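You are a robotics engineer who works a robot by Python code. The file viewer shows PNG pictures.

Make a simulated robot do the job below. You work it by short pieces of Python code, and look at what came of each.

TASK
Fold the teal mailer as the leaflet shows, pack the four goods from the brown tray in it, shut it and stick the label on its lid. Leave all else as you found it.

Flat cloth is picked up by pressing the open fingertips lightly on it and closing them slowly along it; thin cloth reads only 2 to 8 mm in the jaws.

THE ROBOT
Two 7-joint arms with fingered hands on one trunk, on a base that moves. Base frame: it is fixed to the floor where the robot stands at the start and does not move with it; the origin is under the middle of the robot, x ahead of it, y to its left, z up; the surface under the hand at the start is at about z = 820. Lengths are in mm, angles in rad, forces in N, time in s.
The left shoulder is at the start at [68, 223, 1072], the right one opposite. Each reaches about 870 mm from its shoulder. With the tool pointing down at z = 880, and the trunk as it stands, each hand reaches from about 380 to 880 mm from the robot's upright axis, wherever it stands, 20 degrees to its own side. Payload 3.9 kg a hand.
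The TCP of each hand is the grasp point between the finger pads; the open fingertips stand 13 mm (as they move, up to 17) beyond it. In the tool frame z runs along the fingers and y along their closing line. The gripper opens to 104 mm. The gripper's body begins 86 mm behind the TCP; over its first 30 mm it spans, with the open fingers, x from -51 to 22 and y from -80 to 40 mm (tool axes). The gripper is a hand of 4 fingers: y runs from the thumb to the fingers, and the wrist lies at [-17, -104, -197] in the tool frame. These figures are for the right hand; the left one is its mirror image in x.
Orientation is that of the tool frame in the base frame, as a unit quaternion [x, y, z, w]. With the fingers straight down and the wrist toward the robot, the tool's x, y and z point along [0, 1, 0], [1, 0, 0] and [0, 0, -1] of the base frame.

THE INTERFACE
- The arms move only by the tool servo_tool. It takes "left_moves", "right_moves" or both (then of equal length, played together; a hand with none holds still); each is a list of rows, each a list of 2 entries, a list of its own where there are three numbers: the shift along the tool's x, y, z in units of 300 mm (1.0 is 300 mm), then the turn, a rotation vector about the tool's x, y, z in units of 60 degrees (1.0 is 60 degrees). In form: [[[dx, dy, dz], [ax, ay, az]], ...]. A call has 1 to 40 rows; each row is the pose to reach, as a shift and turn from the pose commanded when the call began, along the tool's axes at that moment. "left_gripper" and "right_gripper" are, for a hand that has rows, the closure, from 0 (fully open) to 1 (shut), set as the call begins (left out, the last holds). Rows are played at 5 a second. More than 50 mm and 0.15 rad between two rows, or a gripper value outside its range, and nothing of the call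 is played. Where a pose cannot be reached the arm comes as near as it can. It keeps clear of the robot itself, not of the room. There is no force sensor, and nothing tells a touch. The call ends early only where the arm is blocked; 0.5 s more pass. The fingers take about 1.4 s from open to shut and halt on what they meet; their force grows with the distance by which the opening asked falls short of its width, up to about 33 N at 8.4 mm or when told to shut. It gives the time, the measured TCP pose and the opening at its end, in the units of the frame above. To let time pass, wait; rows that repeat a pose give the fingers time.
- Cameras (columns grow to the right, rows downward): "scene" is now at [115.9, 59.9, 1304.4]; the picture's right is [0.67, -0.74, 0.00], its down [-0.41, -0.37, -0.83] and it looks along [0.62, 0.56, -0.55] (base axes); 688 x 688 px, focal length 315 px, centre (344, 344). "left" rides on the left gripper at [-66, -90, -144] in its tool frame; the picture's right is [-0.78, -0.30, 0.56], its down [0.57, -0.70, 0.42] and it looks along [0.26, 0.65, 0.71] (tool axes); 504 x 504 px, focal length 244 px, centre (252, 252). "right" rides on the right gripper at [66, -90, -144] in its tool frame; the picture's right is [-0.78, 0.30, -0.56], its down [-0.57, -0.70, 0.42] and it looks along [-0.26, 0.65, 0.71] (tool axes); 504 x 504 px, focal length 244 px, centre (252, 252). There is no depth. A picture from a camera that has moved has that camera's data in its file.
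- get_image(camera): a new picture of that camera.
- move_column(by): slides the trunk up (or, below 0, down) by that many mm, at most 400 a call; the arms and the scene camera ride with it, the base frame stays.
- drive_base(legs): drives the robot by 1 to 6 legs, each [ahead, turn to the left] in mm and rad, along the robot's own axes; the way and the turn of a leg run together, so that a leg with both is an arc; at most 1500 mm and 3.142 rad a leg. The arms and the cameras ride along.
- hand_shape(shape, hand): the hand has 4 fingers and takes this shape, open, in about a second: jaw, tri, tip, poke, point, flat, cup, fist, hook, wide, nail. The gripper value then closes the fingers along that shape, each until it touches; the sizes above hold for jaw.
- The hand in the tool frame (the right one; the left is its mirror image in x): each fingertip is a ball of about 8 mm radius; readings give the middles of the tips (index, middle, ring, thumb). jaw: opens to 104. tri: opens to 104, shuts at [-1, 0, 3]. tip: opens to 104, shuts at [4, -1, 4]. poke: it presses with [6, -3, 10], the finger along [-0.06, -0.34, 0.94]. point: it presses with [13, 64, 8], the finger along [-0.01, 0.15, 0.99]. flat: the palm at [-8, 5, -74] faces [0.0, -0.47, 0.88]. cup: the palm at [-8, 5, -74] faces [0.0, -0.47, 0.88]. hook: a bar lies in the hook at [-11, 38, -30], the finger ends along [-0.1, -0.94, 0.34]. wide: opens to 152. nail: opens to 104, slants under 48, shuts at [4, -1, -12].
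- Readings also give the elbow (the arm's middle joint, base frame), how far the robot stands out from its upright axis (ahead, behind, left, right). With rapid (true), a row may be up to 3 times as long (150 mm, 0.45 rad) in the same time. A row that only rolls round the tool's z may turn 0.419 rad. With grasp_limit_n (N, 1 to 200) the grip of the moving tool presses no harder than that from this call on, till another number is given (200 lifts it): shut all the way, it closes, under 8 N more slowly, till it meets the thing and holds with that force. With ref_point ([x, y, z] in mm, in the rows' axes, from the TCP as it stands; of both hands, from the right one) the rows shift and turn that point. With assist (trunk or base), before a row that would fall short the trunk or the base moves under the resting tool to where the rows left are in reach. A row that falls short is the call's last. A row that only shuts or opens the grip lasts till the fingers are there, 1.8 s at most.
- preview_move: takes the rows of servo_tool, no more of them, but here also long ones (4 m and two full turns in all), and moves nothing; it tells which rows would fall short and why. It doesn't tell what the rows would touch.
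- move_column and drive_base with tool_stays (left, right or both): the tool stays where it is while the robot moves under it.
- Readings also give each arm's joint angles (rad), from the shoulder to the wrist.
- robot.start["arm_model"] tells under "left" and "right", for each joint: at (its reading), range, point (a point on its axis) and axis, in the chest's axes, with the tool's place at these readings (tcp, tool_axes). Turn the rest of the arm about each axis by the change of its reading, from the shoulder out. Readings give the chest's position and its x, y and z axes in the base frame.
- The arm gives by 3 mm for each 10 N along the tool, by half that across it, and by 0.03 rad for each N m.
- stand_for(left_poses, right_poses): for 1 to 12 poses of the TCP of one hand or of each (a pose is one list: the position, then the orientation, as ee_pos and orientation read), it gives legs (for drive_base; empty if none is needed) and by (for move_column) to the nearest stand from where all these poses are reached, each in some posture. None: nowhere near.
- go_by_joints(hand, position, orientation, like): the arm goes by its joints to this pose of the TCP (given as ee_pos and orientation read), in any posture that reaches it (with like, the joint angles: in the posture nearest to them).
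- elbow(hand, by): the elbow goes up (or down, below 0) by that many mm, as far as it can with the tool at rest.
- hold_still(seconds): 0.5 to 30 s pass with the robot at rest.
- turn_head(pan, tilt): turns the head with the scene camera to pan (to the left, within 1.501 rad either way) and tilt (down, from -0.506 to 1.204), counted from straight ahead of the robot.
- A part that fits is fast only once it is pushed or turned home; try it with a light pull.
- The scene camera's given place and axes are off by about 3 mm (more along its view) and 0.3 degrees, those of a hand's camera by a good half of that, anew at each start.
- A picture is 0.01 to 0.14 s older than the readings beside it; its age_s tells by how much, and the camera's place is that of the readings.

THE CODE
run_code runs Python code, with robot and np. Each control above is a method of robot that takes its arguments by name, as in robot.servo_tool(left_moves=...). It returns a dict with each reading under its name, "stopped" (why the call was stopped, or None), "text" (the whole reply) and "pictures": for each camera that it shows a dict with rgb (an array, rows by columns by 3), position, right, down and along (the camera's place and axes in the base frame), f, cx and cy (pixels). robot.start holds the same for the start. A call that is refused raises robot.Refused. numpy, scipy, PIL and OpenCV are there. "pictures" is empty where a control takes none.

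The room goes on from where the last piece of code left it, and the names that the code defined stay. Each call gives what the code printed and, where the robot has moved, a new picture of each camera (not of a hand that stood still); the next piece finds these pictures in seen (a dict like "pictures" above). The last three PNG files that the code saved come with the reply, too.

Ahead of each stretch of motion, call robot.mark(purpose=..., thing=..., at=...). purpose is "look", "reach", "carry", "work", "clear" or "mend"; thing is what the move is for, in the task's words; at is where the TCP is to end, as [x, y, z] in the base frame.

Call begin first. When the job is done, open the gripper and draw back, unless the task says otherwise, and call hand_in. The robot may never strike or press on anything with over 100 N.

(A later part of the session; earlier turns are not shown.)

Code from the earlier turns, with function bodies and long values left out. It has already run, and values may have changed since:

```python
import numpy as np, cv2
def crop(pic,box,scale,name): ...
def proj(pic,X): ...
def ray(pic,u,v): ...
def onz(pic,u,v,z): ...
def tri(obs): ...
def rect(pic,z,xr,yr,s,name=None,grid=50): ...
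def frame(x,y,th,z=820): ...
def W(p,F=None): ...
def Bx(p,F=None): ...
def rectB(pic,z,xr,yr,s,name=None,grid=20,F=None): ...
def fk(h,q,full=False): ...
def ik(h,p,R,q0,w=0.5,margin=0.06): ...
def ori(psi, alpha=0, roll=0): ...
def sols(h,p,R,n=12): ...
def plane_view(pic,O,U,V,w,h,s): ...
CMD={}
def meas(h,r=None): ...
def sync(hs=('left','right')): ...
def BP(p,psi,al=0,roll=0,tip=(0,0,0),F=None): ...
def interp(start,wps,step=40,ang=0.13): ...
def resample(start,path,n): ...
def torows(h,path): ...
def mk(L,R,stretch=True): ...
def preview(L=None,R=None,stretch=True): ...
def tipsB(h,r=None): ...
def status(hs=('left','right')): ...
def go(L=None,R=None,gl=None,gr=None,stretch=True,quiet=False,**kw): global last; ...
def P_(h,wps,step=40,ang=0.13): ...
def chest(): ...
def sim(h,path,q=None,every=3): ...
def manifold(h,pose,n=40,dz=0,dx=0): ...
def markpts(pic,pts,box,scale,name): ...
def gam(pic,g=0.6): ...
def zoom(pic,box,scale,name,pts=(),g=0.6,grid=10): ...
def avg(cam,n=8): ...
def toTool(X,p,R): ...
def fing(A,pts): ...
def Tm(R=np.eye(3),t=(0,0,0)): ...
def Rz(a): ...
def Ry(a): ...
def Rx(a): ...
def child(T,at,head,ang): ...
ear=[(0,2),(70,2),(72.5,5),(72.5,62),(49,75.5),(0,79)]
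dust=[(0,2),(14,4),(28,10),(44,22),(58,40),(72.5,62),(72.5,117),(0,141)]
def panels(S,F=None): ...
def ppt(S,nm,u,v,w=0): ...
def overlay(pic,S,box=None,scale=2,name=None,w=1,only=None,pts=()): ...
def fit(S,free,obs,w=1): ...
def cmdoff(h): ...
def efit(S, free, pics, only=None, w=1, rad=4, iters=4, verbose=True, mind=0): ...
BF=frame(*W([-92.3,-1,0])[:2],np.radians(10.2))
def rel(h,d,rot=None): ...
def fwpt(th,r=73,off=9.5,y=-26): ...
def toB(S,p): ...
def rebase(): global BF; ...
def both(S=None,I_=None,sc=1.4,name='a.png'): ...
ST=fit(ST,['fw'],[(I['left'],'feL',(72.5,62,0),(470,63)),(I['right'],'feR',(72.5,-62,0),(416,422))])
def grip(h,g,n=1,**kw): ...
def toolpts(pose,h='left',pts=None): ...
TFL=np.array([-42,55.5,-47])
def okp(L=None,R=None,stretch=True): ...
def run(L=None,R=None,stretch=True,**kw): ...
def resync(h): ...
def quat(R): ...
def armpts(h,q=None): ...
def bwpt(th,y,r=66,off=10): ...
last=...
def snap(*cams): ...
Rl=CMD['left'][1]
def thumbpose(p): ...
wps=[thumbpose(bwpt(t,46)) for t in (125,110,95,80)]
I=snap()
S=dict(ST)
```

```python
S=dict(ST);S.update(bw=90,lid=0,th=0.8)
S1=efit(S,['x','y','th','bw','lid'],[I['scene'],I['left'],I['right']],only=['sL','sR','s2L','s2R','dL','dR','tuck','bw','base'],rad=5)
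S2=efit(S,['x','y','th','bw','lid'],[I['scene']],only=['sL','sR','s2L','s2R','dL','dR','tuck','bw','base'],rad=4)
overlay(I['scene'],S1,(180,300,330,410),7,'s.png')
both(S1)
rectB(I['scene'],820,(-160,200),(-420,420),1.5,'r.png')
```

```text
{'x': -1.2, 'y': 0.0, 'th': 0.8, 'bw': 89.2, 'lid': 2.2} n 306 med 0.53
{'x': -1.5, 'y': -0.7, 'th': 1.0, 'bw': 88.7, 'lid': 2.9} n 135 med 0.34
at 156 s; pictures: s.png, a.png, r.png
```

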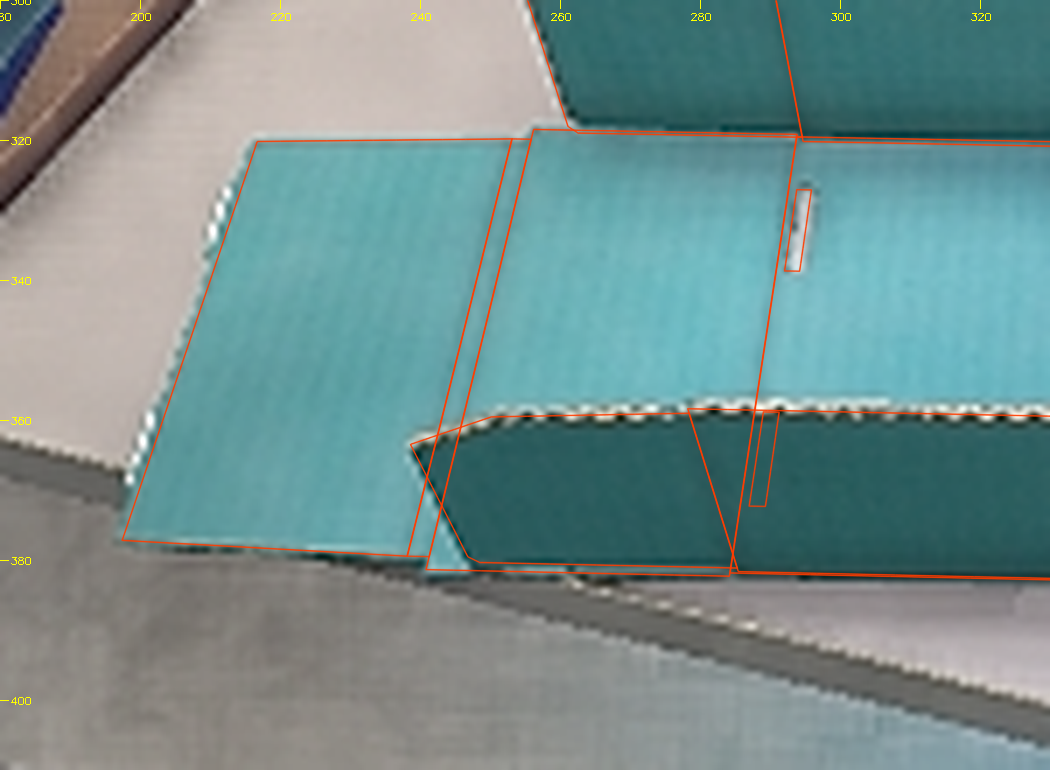

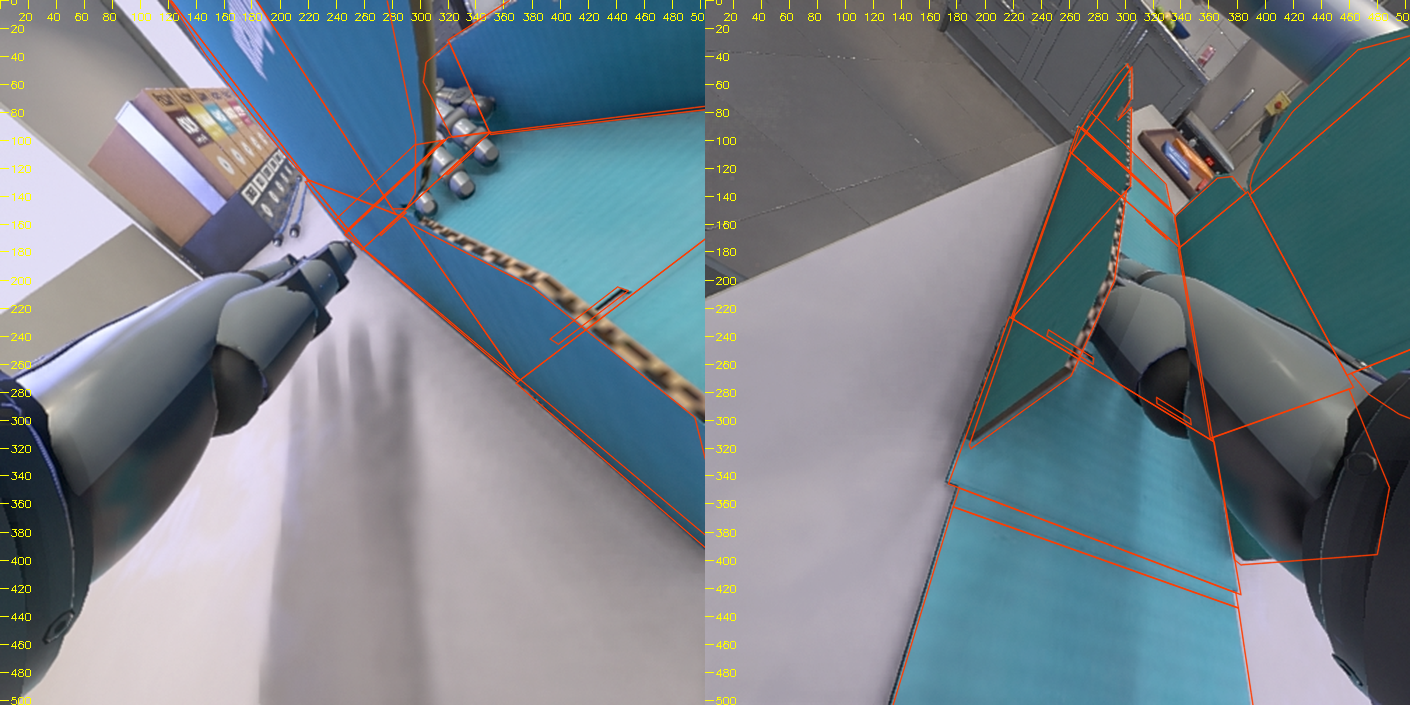

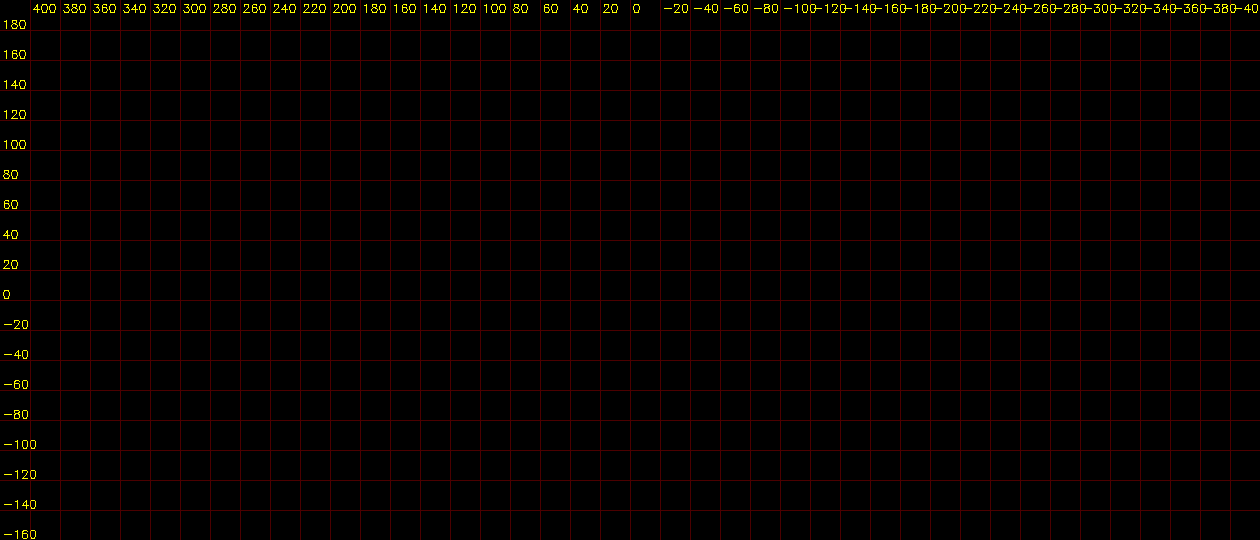

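```python
ST.update(S1);rebase();print(BF.round(3))
rectB(I['scene'],0,(-200,200),(-440,440),1.5,'r.png')
for uv in [(180,362.5),(197,367),(262,382.5),(330,400)]:
    print(Bx(onz(I['scene'],*uv,820)).round(1))
print(last['text'])
```

```text
[[ 9.87000e-01 -1.59000e-01  0.00000e+00  6.14787e+02]
 [ 1.59000e-01  9.87000e-01  0.00000e+00  4.20151e+02]
 [ 0.00000e+00  0.00000e+00  1.00000e+00  8.20000e+02]
 [ 0.00000e+00  0.00000e+00  0.00000e+00  1.00000e+00]]
[-37.7 332.4   0. ]
[-47.3 295.6   0. ]
[-78.4 161.9   0. ]
[-111.5   30.9    0. ]
clock: 156.4
left_ee_pos: [746.4, 522.2, 824.4]
left_orientation: [0.99, 0.014, 0.003, 0.139]
left_grip_width: 0.0
left_shape: flat
left_fingertips: [[-16.3, 95.7, -24.2], [11.7, 105.8, -18.9], [39.0, 97.2, -24.1], [-41.9, 55.7, -47.2]]
left_joint angles: [0.815, 0.597, -0.508, 1.157, 1.74, -1.4, -1.276]
left_elbow: [410.4, 716.8, 1006.5]
right_ee_pos: [607.4, 272.0, 799.9]
right_orientation: [-0.015, 0.999, 0.043, 0.0]
right_grip_width: 95.9
right_shape: flat
right_fingertips: [[16.7, 94.9, -24.9], [-11.1, 105.5, -19.5], [-39.0, 96.8, -22.7], [40.5, 56.1, -47.2]]
right_joint angles: [0.705, 1.176, -1.082, 1.7, -1.143, 0.84, 1.904]
right_elbow: [396.6, -90.4, 1071.1]
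left joints allow a turn about the tool's z of: [0.524, -4.189]
trunk travel left (down, up): [-598.0, 342.0]
robot x, y, heading: [134.1, 349.9, 0.088]
stands out: [697.0, 244.0, 419.0, 529.0]
chest position: [132.2, 351.5, 1145.0]
chest axes: [[0.9963, 0.0858, 0.0009], [-0.0858, 0.9963, -0.0003], [-0.001, 0.0002, 1.0]]
head pan, tilt: [0.098, 0.949]
at 156 s; pictures: r.png
```

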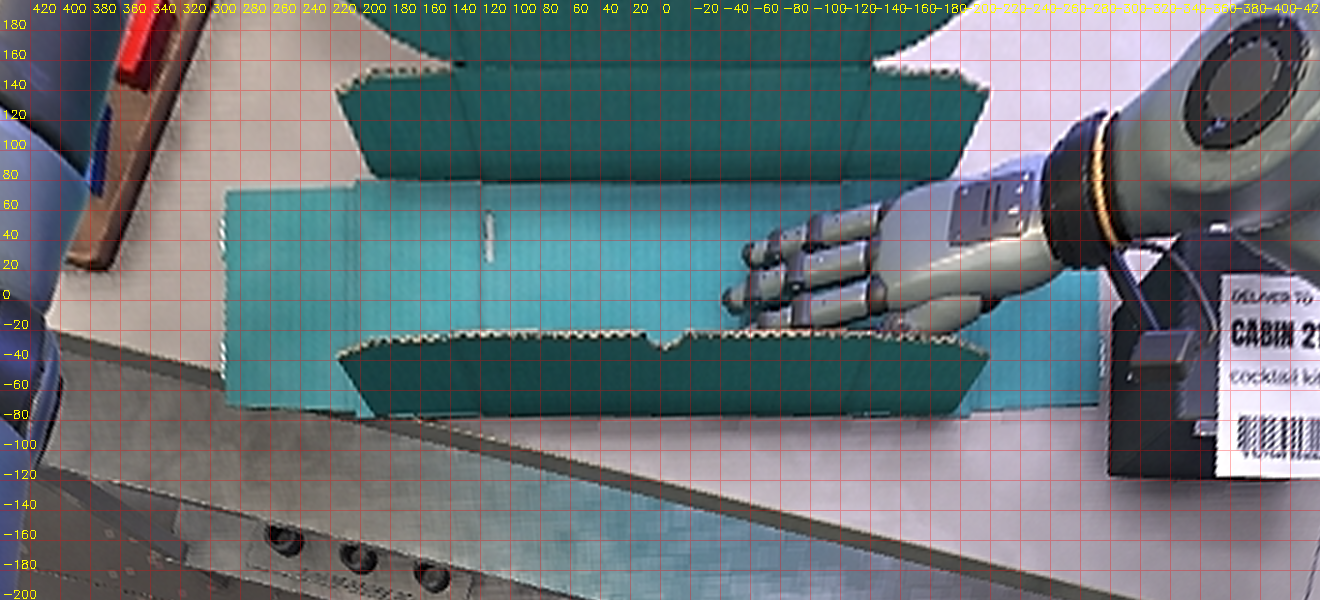

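```python
L=P_('left',[BP((146,150,22),-94,12),BP((146,228,36),-90,5)],35)
R=P_('right',[rel('right',(3,8,22)),BP((-8,-60,36),88,1)],30)
print(len(L),len(R),toolpts(R[-1],'right'),toolpts(L[-1]))
sim('right',R);sim('left',L)
robot.mark(purpose='reach',thing='back left ear of the mailer',at=L[-1][0].tolist())
run(L,R)
last=robot.hand_shape(shape='tip',hand='right')
last=robot.hand_shape(shape='tip',hand='left')
status()
I=snap();both()
```

```text
6 5 {'cam': [-77.0, -150.0, 178.0], 'wrist': [5.0, -168.0, 231.0], 'palm': [0.0, -57.0, 110.0]} {'cam': [80.0, 330.0, 172.0], 'wrist': [163.0, 349.0, 223.0], 'palm': [154.0, 229.0, 110.0]}
0 e 0.0 [ 0.74  1.17 -1.08  1.7  -1.14  0.86  1.93] elb [-289. -466.  254.] wr [ -24. -262.  180.]
3 e 0.0 [ 0.93  1.03 -1.14  1.67 -1.24  0.93  2.11] elb [-239. -436.  261.] wr [  -2. -192.  218.]
4 e 0.0 [ 0.99  0.98 -1.15  1.64 -1.26  0.96  2.16] elb [-223. -422.  264.] wr [   5. -168.  231.]
0 e 0.0 [ 0.79  0.65 -0.49  1.2   1.74 -1.41 -1.25] elb [-162.  340.  189.] wr [180. 251. 173.]
3 e 0.0 [ 0.75  0.79 -0.46  1.28  1.74 -1.45 -1.21] elb [-177.  377.  202.] wr [169. 311. 203.]
5 e 0.0 [ 0.74  0.87 -0.44  1.3   1.72 -1.48 -1.19] elb [-186.  398.  214.] wr [163. 349. 223.]
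left tcpB [145.2 228.3  35.4] errB [-0.8  0.3 -0.6] rot [ 0.001  0.001 -0.003] w 0.0 q [0.737, 0.876, -0.447, 1.3, 1.723, -1.482, -1.194] elbowB [-185.  399.  216.]
   tipsB [[128.7, 135.1, 67.8], [156.6, 124.4, 63.3], [184.0, 133.4, 67.8], [103.8, 176.5, 86.4]] tool [[-16.3, 95.7, -24.2], [11.7, 105.8, -18.9], [39.0, 97.2, -24.1], [-41.3, 56.1, -46.3]]
right tcpB [ -8.1 -58.3  37.2] errB [-0.1  1.7  1.2] rot [-0.028  0.014 -0.015] w 95.9 q [1.012, 0.97, -1.166, 1.642, -1.292, 0.974, 2.213] elbowB [-220. -419.  267.]
   tipsB [[-19.7, 37.6, 61.2], [8.1, 46.3, 55.1], [36.0, 36.7, 58.3], [-45.1, 0.2, 84.3]] tool [[16.7, 94.9, -24.9], [-10.7, 105.1, -19.2], [-39.0, 96.8, -22.7], [40.5, 56.1, -47.2]]
left tcpB [145.1 228.6  35.1] errB [-0.9  0.6 -0.9] rot [ 0.001  0.001 -0.003] w 99.2 q [0.735, 0.876, -0.447, 1.299, 1.723, -1.482, -1.196] elbowB [-187.  398.  215.]
   tipsB [[133.0, 169.1, 36.3], [155.9, 235.0, 75.1], [175.7, 238.7, 86.1], [135.3, 280.8, 26.8]] tool [[-11.9, 59.4, 3.9], [10.8, -3.0, -40.4], [30.5, -5.8, -51.7], [-10.0, -52.7, 3.8]]
right tcpB [ -8.1 -58.   37.1] errB [-0.1  2.   1.1] rot [-0.028  0.014 -0.015] w 99.8 q [1.012, 0.97, -1.166, 1.642, -1.292, 0.974, 2.213] elbowB [-220. -419.  267.]
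   tipsB [[-17.6, 0.7, 33.4], [2.2, -61.4, 82.1], [21.9, -66.2, 90.6], [-11.7, -117.8, 36.8]] tool [[12.3, 58.2, 3.2], [-9.9, -3.4, -45.1], [-29.7, -7.3, -53.8], [0.6, -59.9, 1.0]]
at 161 s; pictures: scene, right, left, a.png
```

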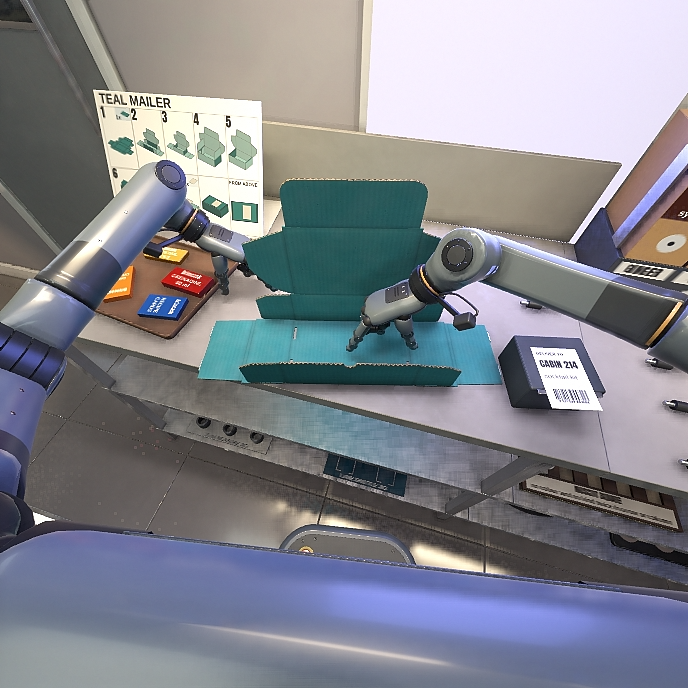

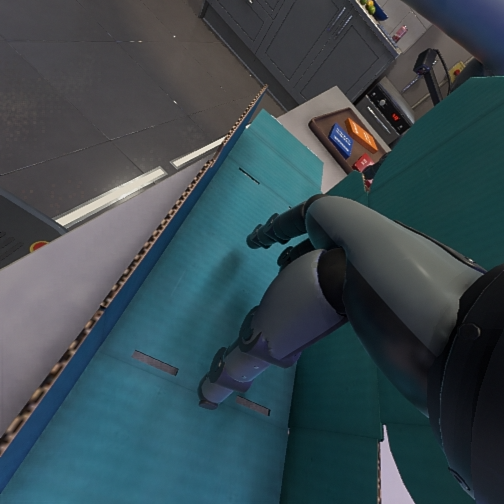

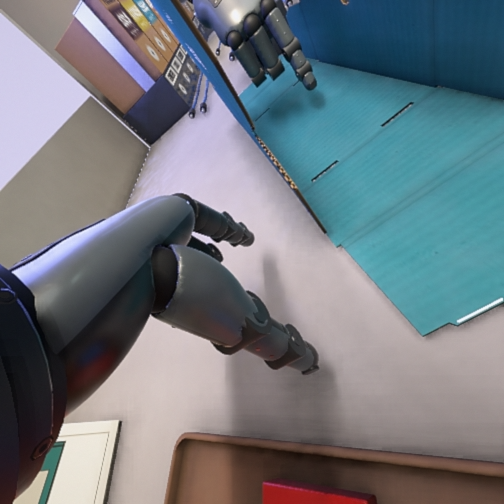

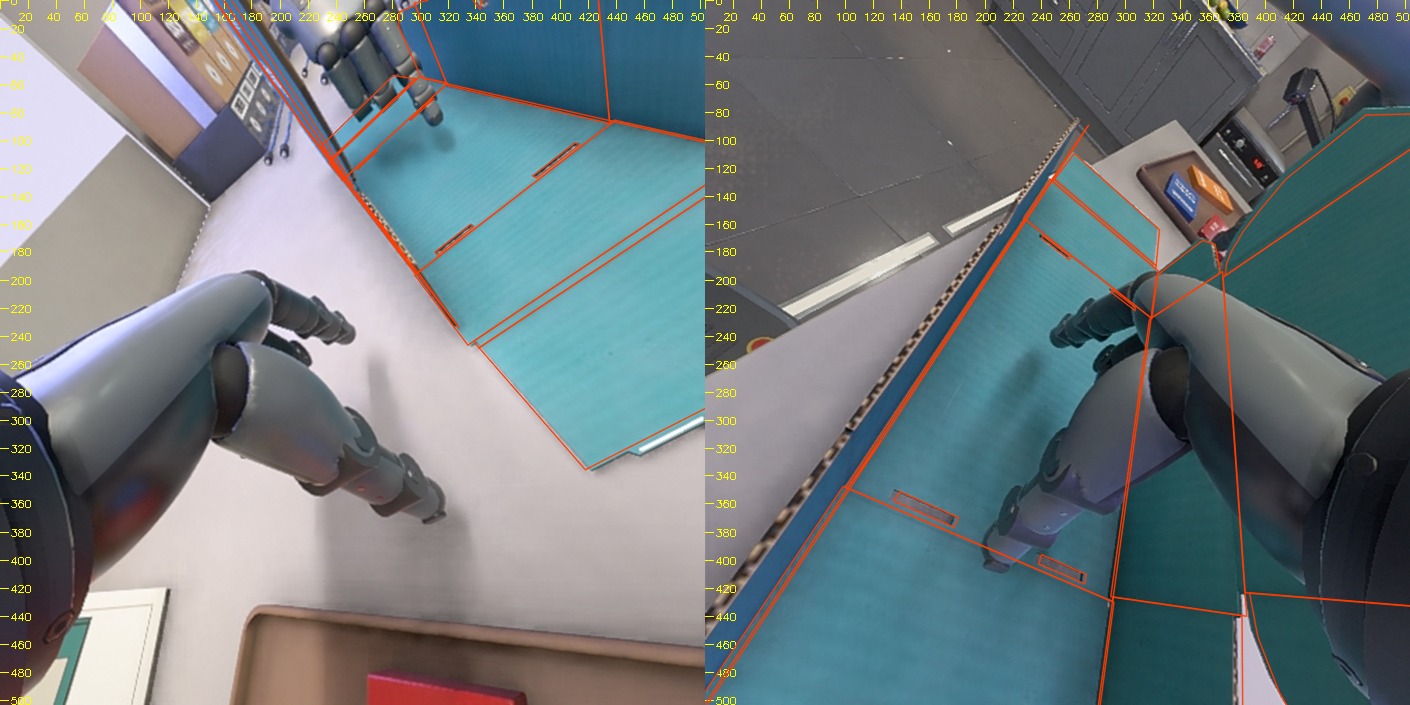

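```python
IXL=np.array([-12,59,3.5]);IXRt=np.array([12,59,3.5])
def earpt(sx,sy,e,r=56,off=9.5,z=28):
    t=np.radians(e);d=np.array([-sx*np.sin(t),sy*np.cos(t)]);n=np.array([sx*np.cos(t),sy*np.sin(t)])
    p=np.array([sx*77,sy*117.5])+r*d+off*n;return (p[0],p[1],z)
L=P_('left',[BP(earpt(1,1,-6),-88,5,tip=IXL)],14)
R=P_('right',[BP((-8,-46,22),88,2),BP((-8,-45,9),88,2)],12)
robot.mark(purpose='reach',thing='back left ear of the mailer',at=L[-1][0].tolist())
run(L,R)
print(cmdoff('right'))
arc=[BP(earpt(1,1,e),np.interp(e,[0,60,135],[-86,-72,-55]),5,tip=IXL) for e in (10,25,40,55,70,85,100,112,124,135)]
L=P_('left',arc,30)
print(len(L));sim('left',L)
I=snap();both()
```

```text
left tcpB [101.7 231.9  25.3] errB [-0.6  0.3 -1. ] rot [-0.001 -0.004 -0.004] w 96.9 q [0.559, 0.993, -0.408, 1.55, 1.761, -1.386, -1.108] elbowB [-229.  432.  206.]
   tipsB [[92.4, 173.6, 27.7], [112.6, 239.2, 69.8], [131.1, 245.0, 78.3], [99.8, 291.6, 19.3]] tool [[-11.1, 58.0, 2.7], [11.3, -3.0, -44.9], [30.0, -7.4, -53.8], [0.0, -60.0, 0.7]]
right tcpB [ -8.4 -43.6  11.8] errB [-0.4  1.4  2.8] rot [-0.029  0.005 -0.015] w 99.8 q [0.984, 0.918, -1.189, 1.607, -1.316, 0.925, 2.194] elbowB [-215. -412.  252.]
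   tipsB [[-17.8, 15.2, 9.0], [1.5, -47.7, 56.8], [21.1, -52.7, 65.4], [-11.0, -104.5, 11.2]] tool [[12.3, 58.2, 3.2], [-9.9, -3.4, -45.1], [-29.7, -7.3, -53.8], [-0.4, -61.0, 0.2]]
[[ 0.23388246 -1.31324249 -2.00682113]
 [ 1.19135352 -0.24824782 -1.84141027]
 [ 1.04527377 -0.49767217 -1.44437231]
 [-0.49897802 -1.21561656 -2.21948787]]
10
0 e 0.0 [ 0.46  1.05 -0.37  1.68  1.75 -1.31 -1.01] elb [-255.  450.  208.] wr [ 85. 357. 213.]
3 e 0.0 [ 0.21  1.17 -0.28  2.01  1.65 -1.09 -0.72] elb [-312.  479.  215.] wr [ 12. 338. 213.]
6 e 0.0 [ 0.11  1.17 -0.31  2.23  1.36 -0.96 -0.34] elb [-332.  483.  209.] wr [-36. 291. 213.]
9 e 0.0 [ 0.14  1.08 -0.41  2.28  1.07 -0.97 -0.04] elb [-324.  468.  185.] wr [-49. 249. 213.]
at 163 s; pictures: scene, right, left, a.png
```

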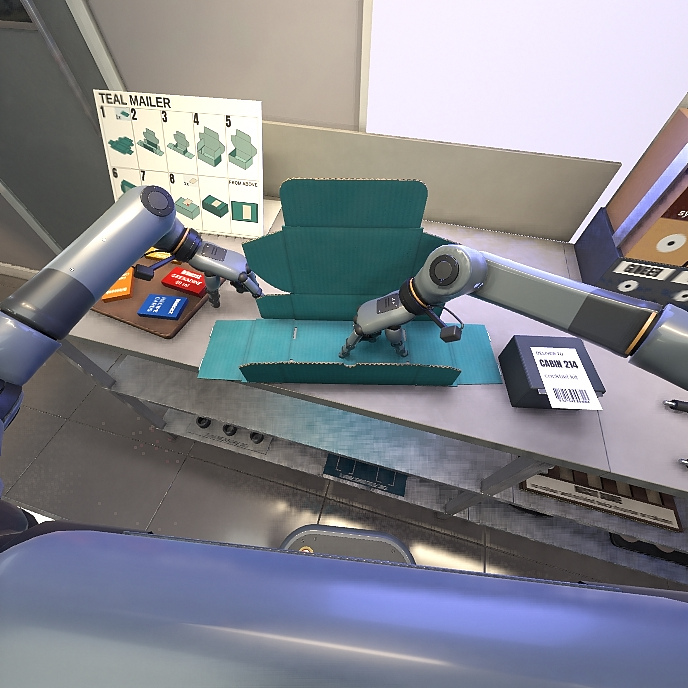

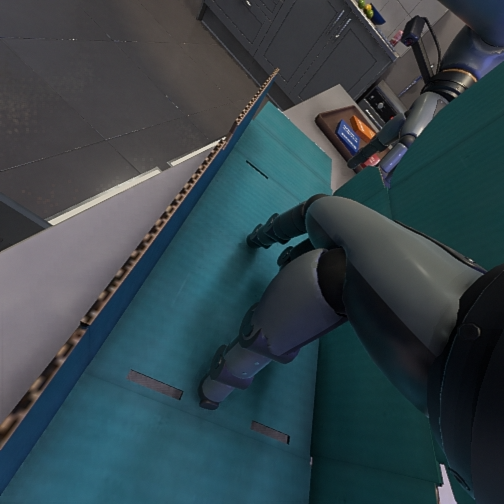

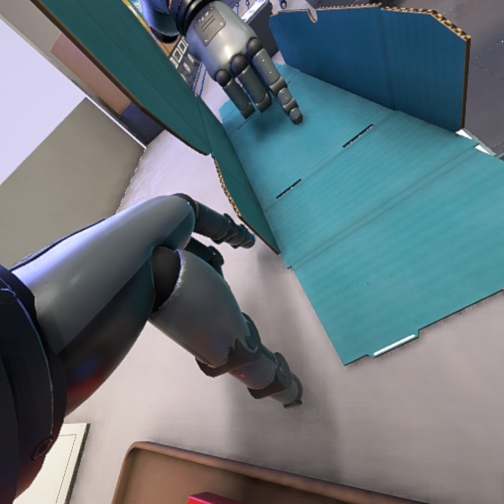

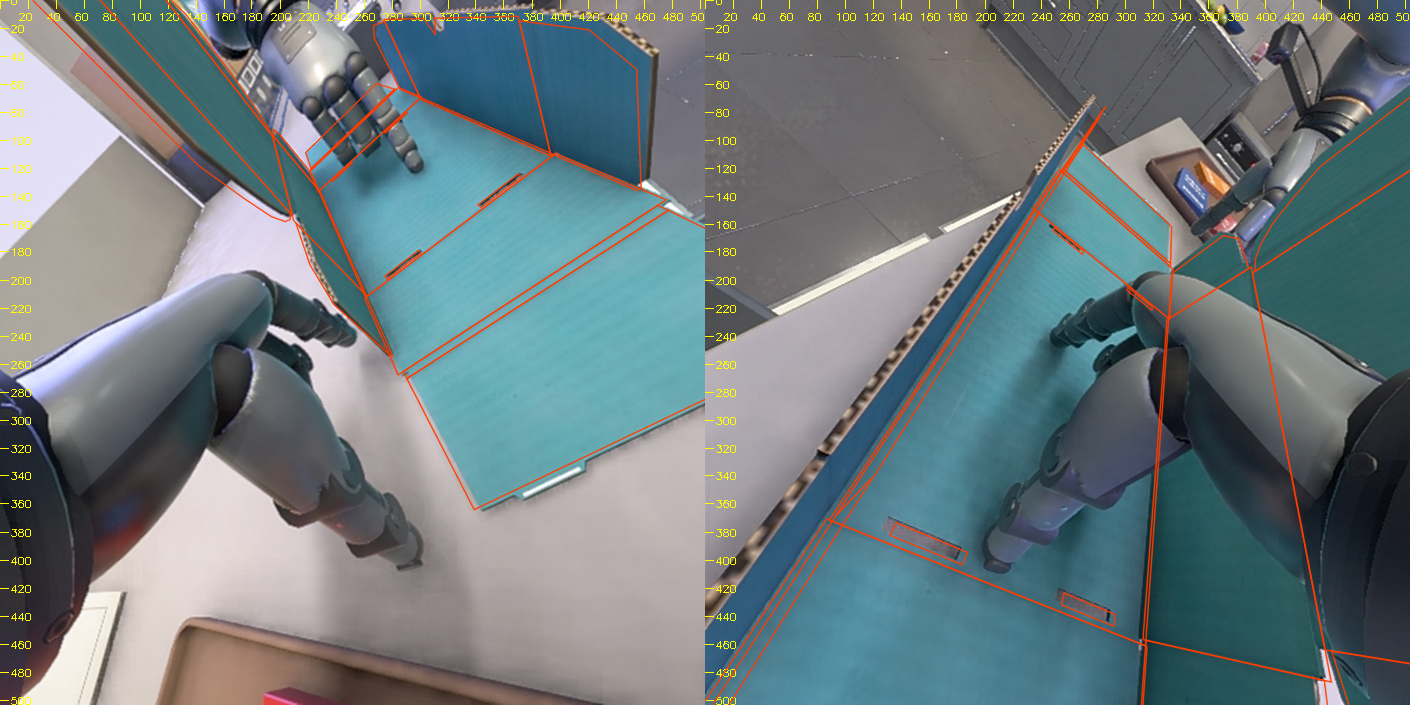

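```python
resync('right')
R=[rel('right',(0,0,-3.5))]
robot.mark(purpose='work',thing='back left ear of the mailer',at=L[-1][0].tolist())
run(L,R,stretch=False)
I=snap()
S=dict(ST);S.update(beL=135,fw=86)
both(S);overlay(I['scene'],S,(180,250,520,410),3.2,'s.png')
```

```text
left tcpB [  6.9 140.4  26.1] errB [ 0.3  0.5 -0.2] rot [-0.001  0.001  0.002] w 96.9 q [0.157, 1.114, -0.435, 2.281, 1.082, -0.939, -0.026] elbowB [-321.  471.  194.]
   tipsB [[31.4, 84.4, 29.7], [12.2, 152.6, 70.5], [24.6, 167.6, 79.0], [-27.4, 189.3, 20.1]] tool [[-12.2, 60.0, 1.7], [11.3, -3.0, -44.9], [30.0, -7.4, -53.8], [0.0, -60.0, 0.7]]
right tcpB [ -9.2 -41.3  11.4] errB [-1.1  2.9  4.5] rot [ 0.021  0.004 -0.   ] w 93.7 q [0.972, 0.915, -1.18, 1.602, -1.302, 0.916, 2.178] elbowB [-212. -410.  251.]
   tipsB [[-18.3, 10.9, 8.8], [0.9, -46.4, 56.3], [20.5, -51.5, 64.7], [-12.3, -104.6, 11.6]] tool [[11.7, 51.6, 4.1], [-9.9, -3.4, -45.1], [-29.7, -7.3, -53.8], [0.0, -63.3, -1.9]]
at 168 s; pictures: scene, right, left, a.png, s.png
```

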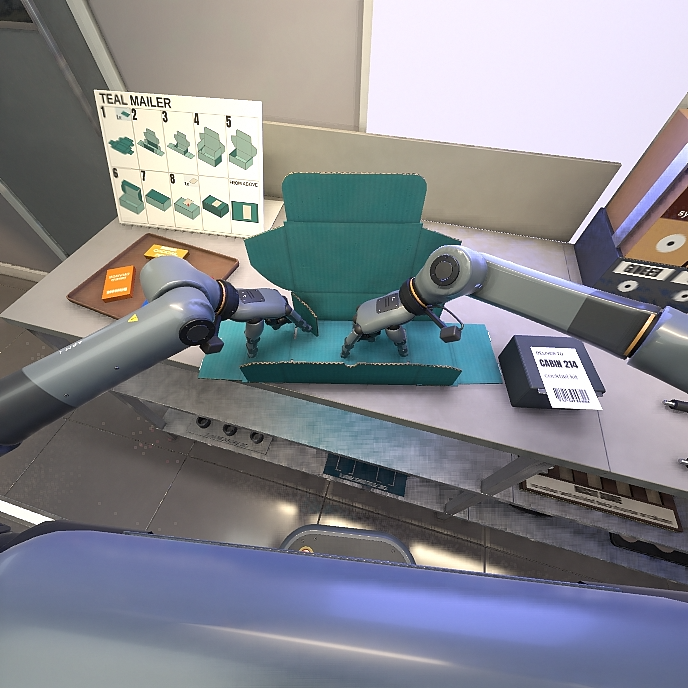

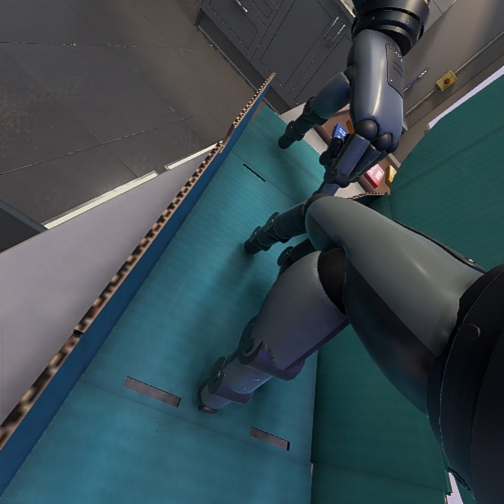

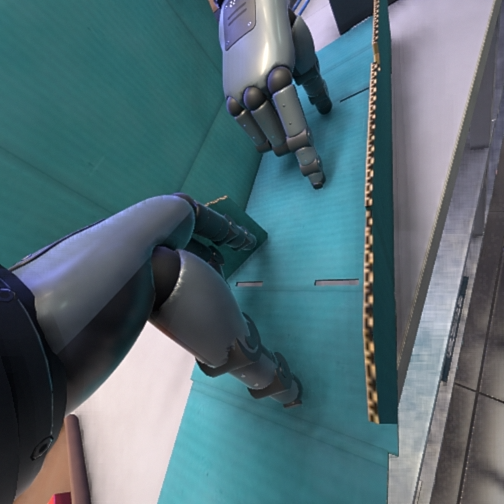

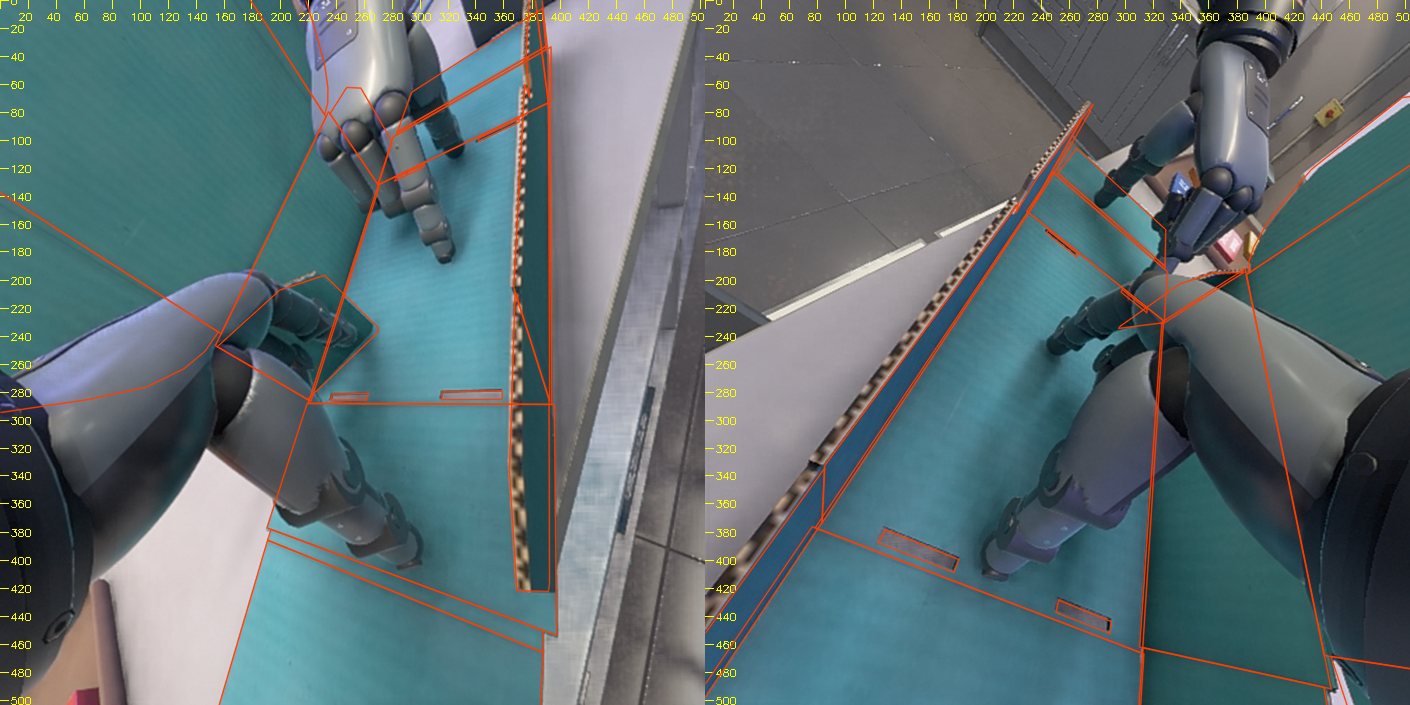

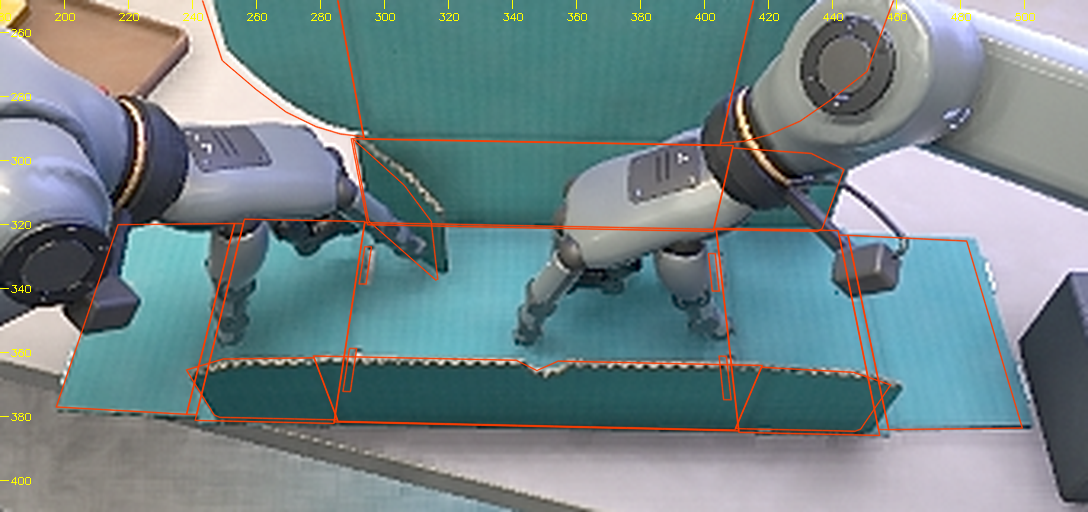

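```python
ST['fw']=86
wps=[BP(earpt(1,1,110),-60,5,tip=IXL),BP((14,135,29),-68,5,tip=IXL),BP((-25,190,29),-80,5,tip=IXL),BP((-60,210,29),-86,5,tip=IXL),BP((-92,206,29),-88,5,tip=IXL),BP((-97,178,28),-88,5,tip=IXL)]
L=P_('left',wps,36)
sim('left',L)
robot.mark(purpose='reach',thing='front left ear of the mailer',at=L[-1][0].tolist())
run(L,None)
I=snap()
S=dict(ST);S.update(beL=90)
both(S);overlay(I['scene'],S,(180,250,520,410),3.2,'s.png')
```

```text
0 e 0.0 [ 0.11  1.17 -0.35  2.26  1.27 -0.93 -0.22] elb [-331.  483.  208.] wr [-44. 278. 213.]
3 e 0.0 [ 0.03  1.22 -0.16  2.15  1.67 -1.07 -0.72] elb [-347.  493.  224.] wr [-27. 343. 214.]
6 e 0.0 [-0.27  1.25  0.12  2.21  1.88 -1.24 -1.07] elb [-402.  503.  238.] wr [-69. 387. 214.]
7 e 0.0 [-0.24  1.25  0.06  2.27  1.82 -1.19 -0.99] elb [-396.  502.  235.] wr [-74. 359. 213.]
left tcpB [-86.3 235.6  26.3] errB [ 0.7 -1.9 -0. ] rot [0.003 0.001 0.006] w 91.0 q [-0.236, 1.351, 0.024, 2.267, 1.883, -1.101, -1.011] elbowB [-389.  507.  265.]
   tipsB [[-96.4, 176.6, 28.5], [-75.3, 242.8, 70.8], [-56.8, 248.7, 79.3], [-88.8, 295.2, 20.5]] tool [[-12.5, 58.5, 2.7], [11.3, -3.0, -44.9], [30.0, -7.4, -53.8], [0.0, -60.0, 0.7]]
at 171 s; pictures: scene, left, a.png, s.png
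```

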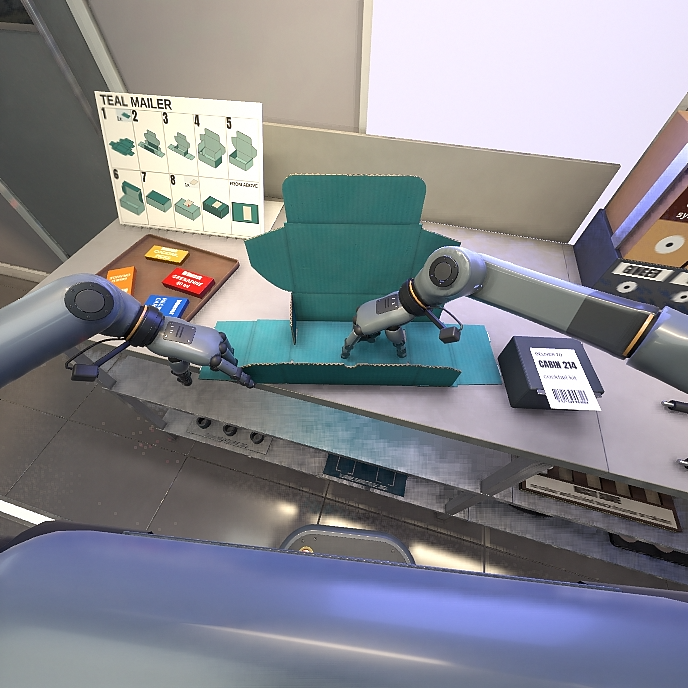

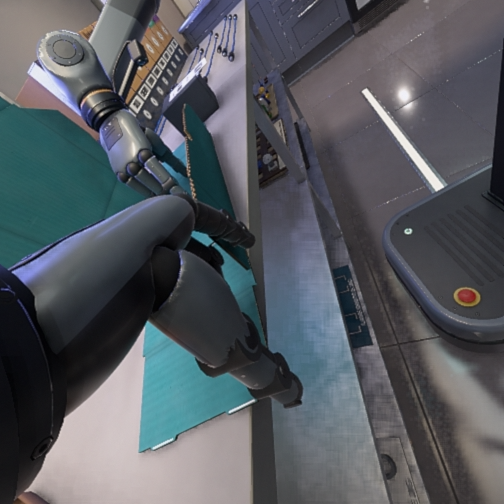

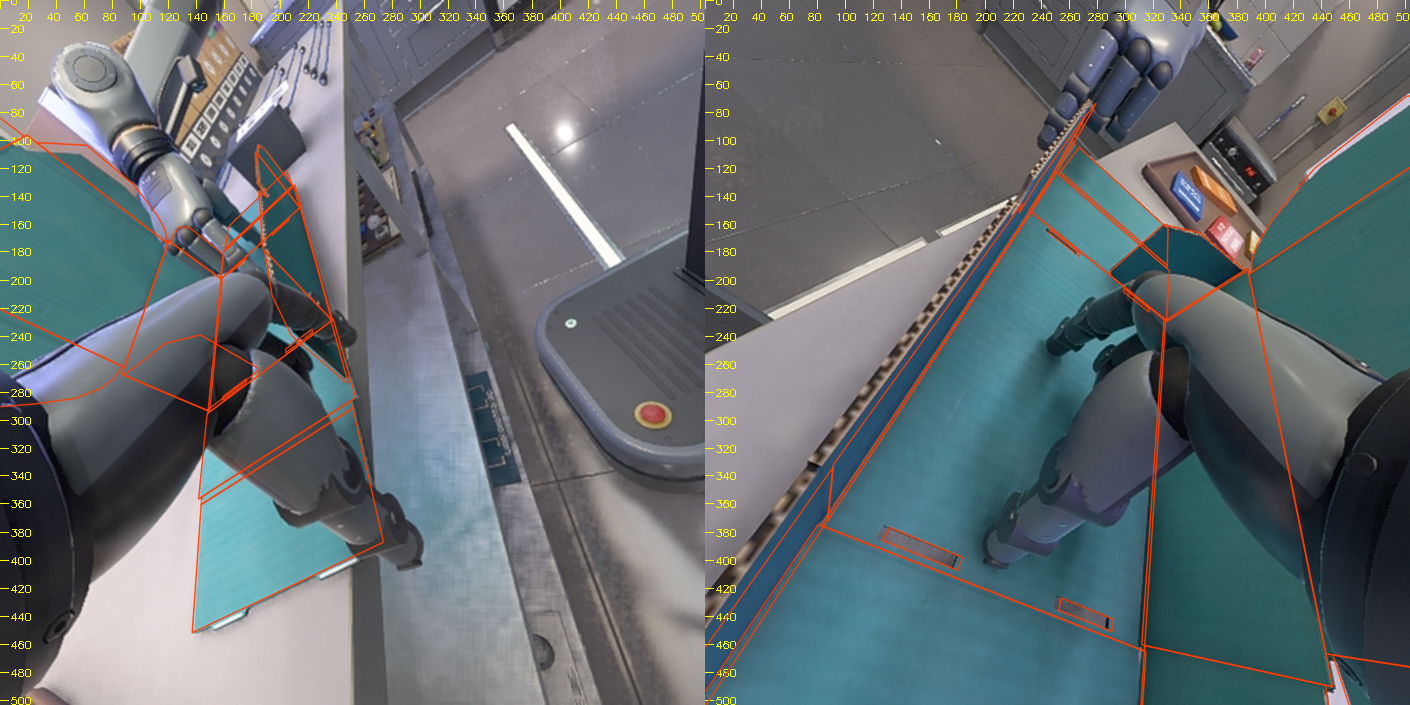

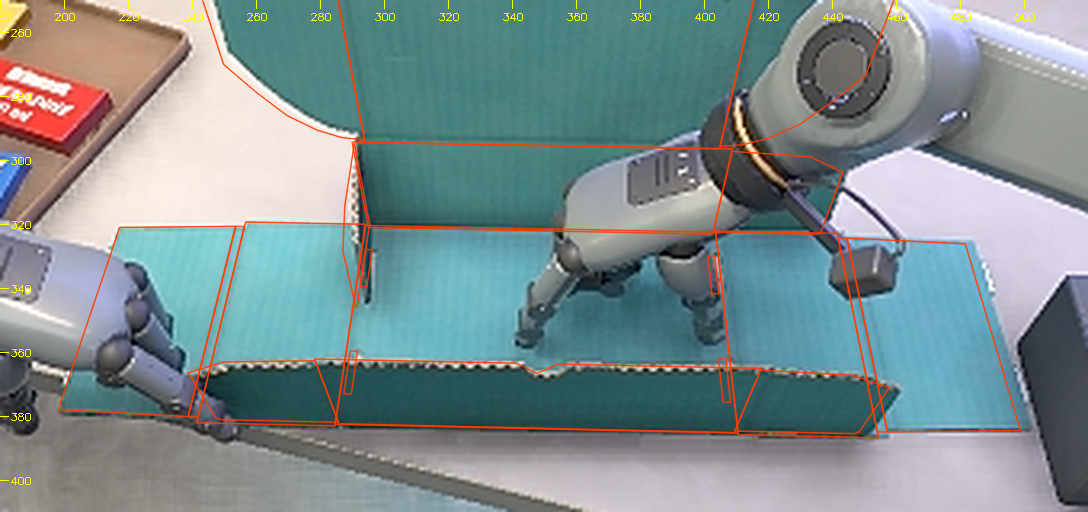

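```python
ST['beL']=94
arc=[BP(earpt(-1,1,e),np.interp(e,[0,60,132],[-88,-84,-75]),5,tip=IXL) for e in (0,18,36,54,72,90,105,119,132)]
L=P_('left',arc,30)
robot.mark(purpose='work',thing='front left ear of the mailer',at=L[-1][0].tolist())
run(L,None)
I=snap()
S=dict(ST);S.update(feL=135)
both(S);overlay(I['scene'],S,(180,250,520,410),3.2,'s.png')
zoom(I['scene'],(470,280,688,440),5,'z.png')
```

```text
left tcpB [-31.6 147.5  26.4] errB [1.1 0.2 0.1] rot [-0.003 -0.002  0.002] w 91.1 q [0.147, 1.222, -0.377, 2.288, 1.484, -0.962, -0.487] elbowB [-324.  487.  224.]
   tipsB [[-30.5, 98.8, 24.6], [-22.6, 157.2, 70.9], [-5.9, 167.1, 79.3], [-47.3, 205.9, 20.2]] tool [[-11.6, 46.9, 6.0], [11.3, -3.0, -44.9], [30.0, -7.4, -53.8], [0.1, -60.8, 0.7]]
at 174 s; pictures: scene, right, left, a.png, s.png, z.png
```

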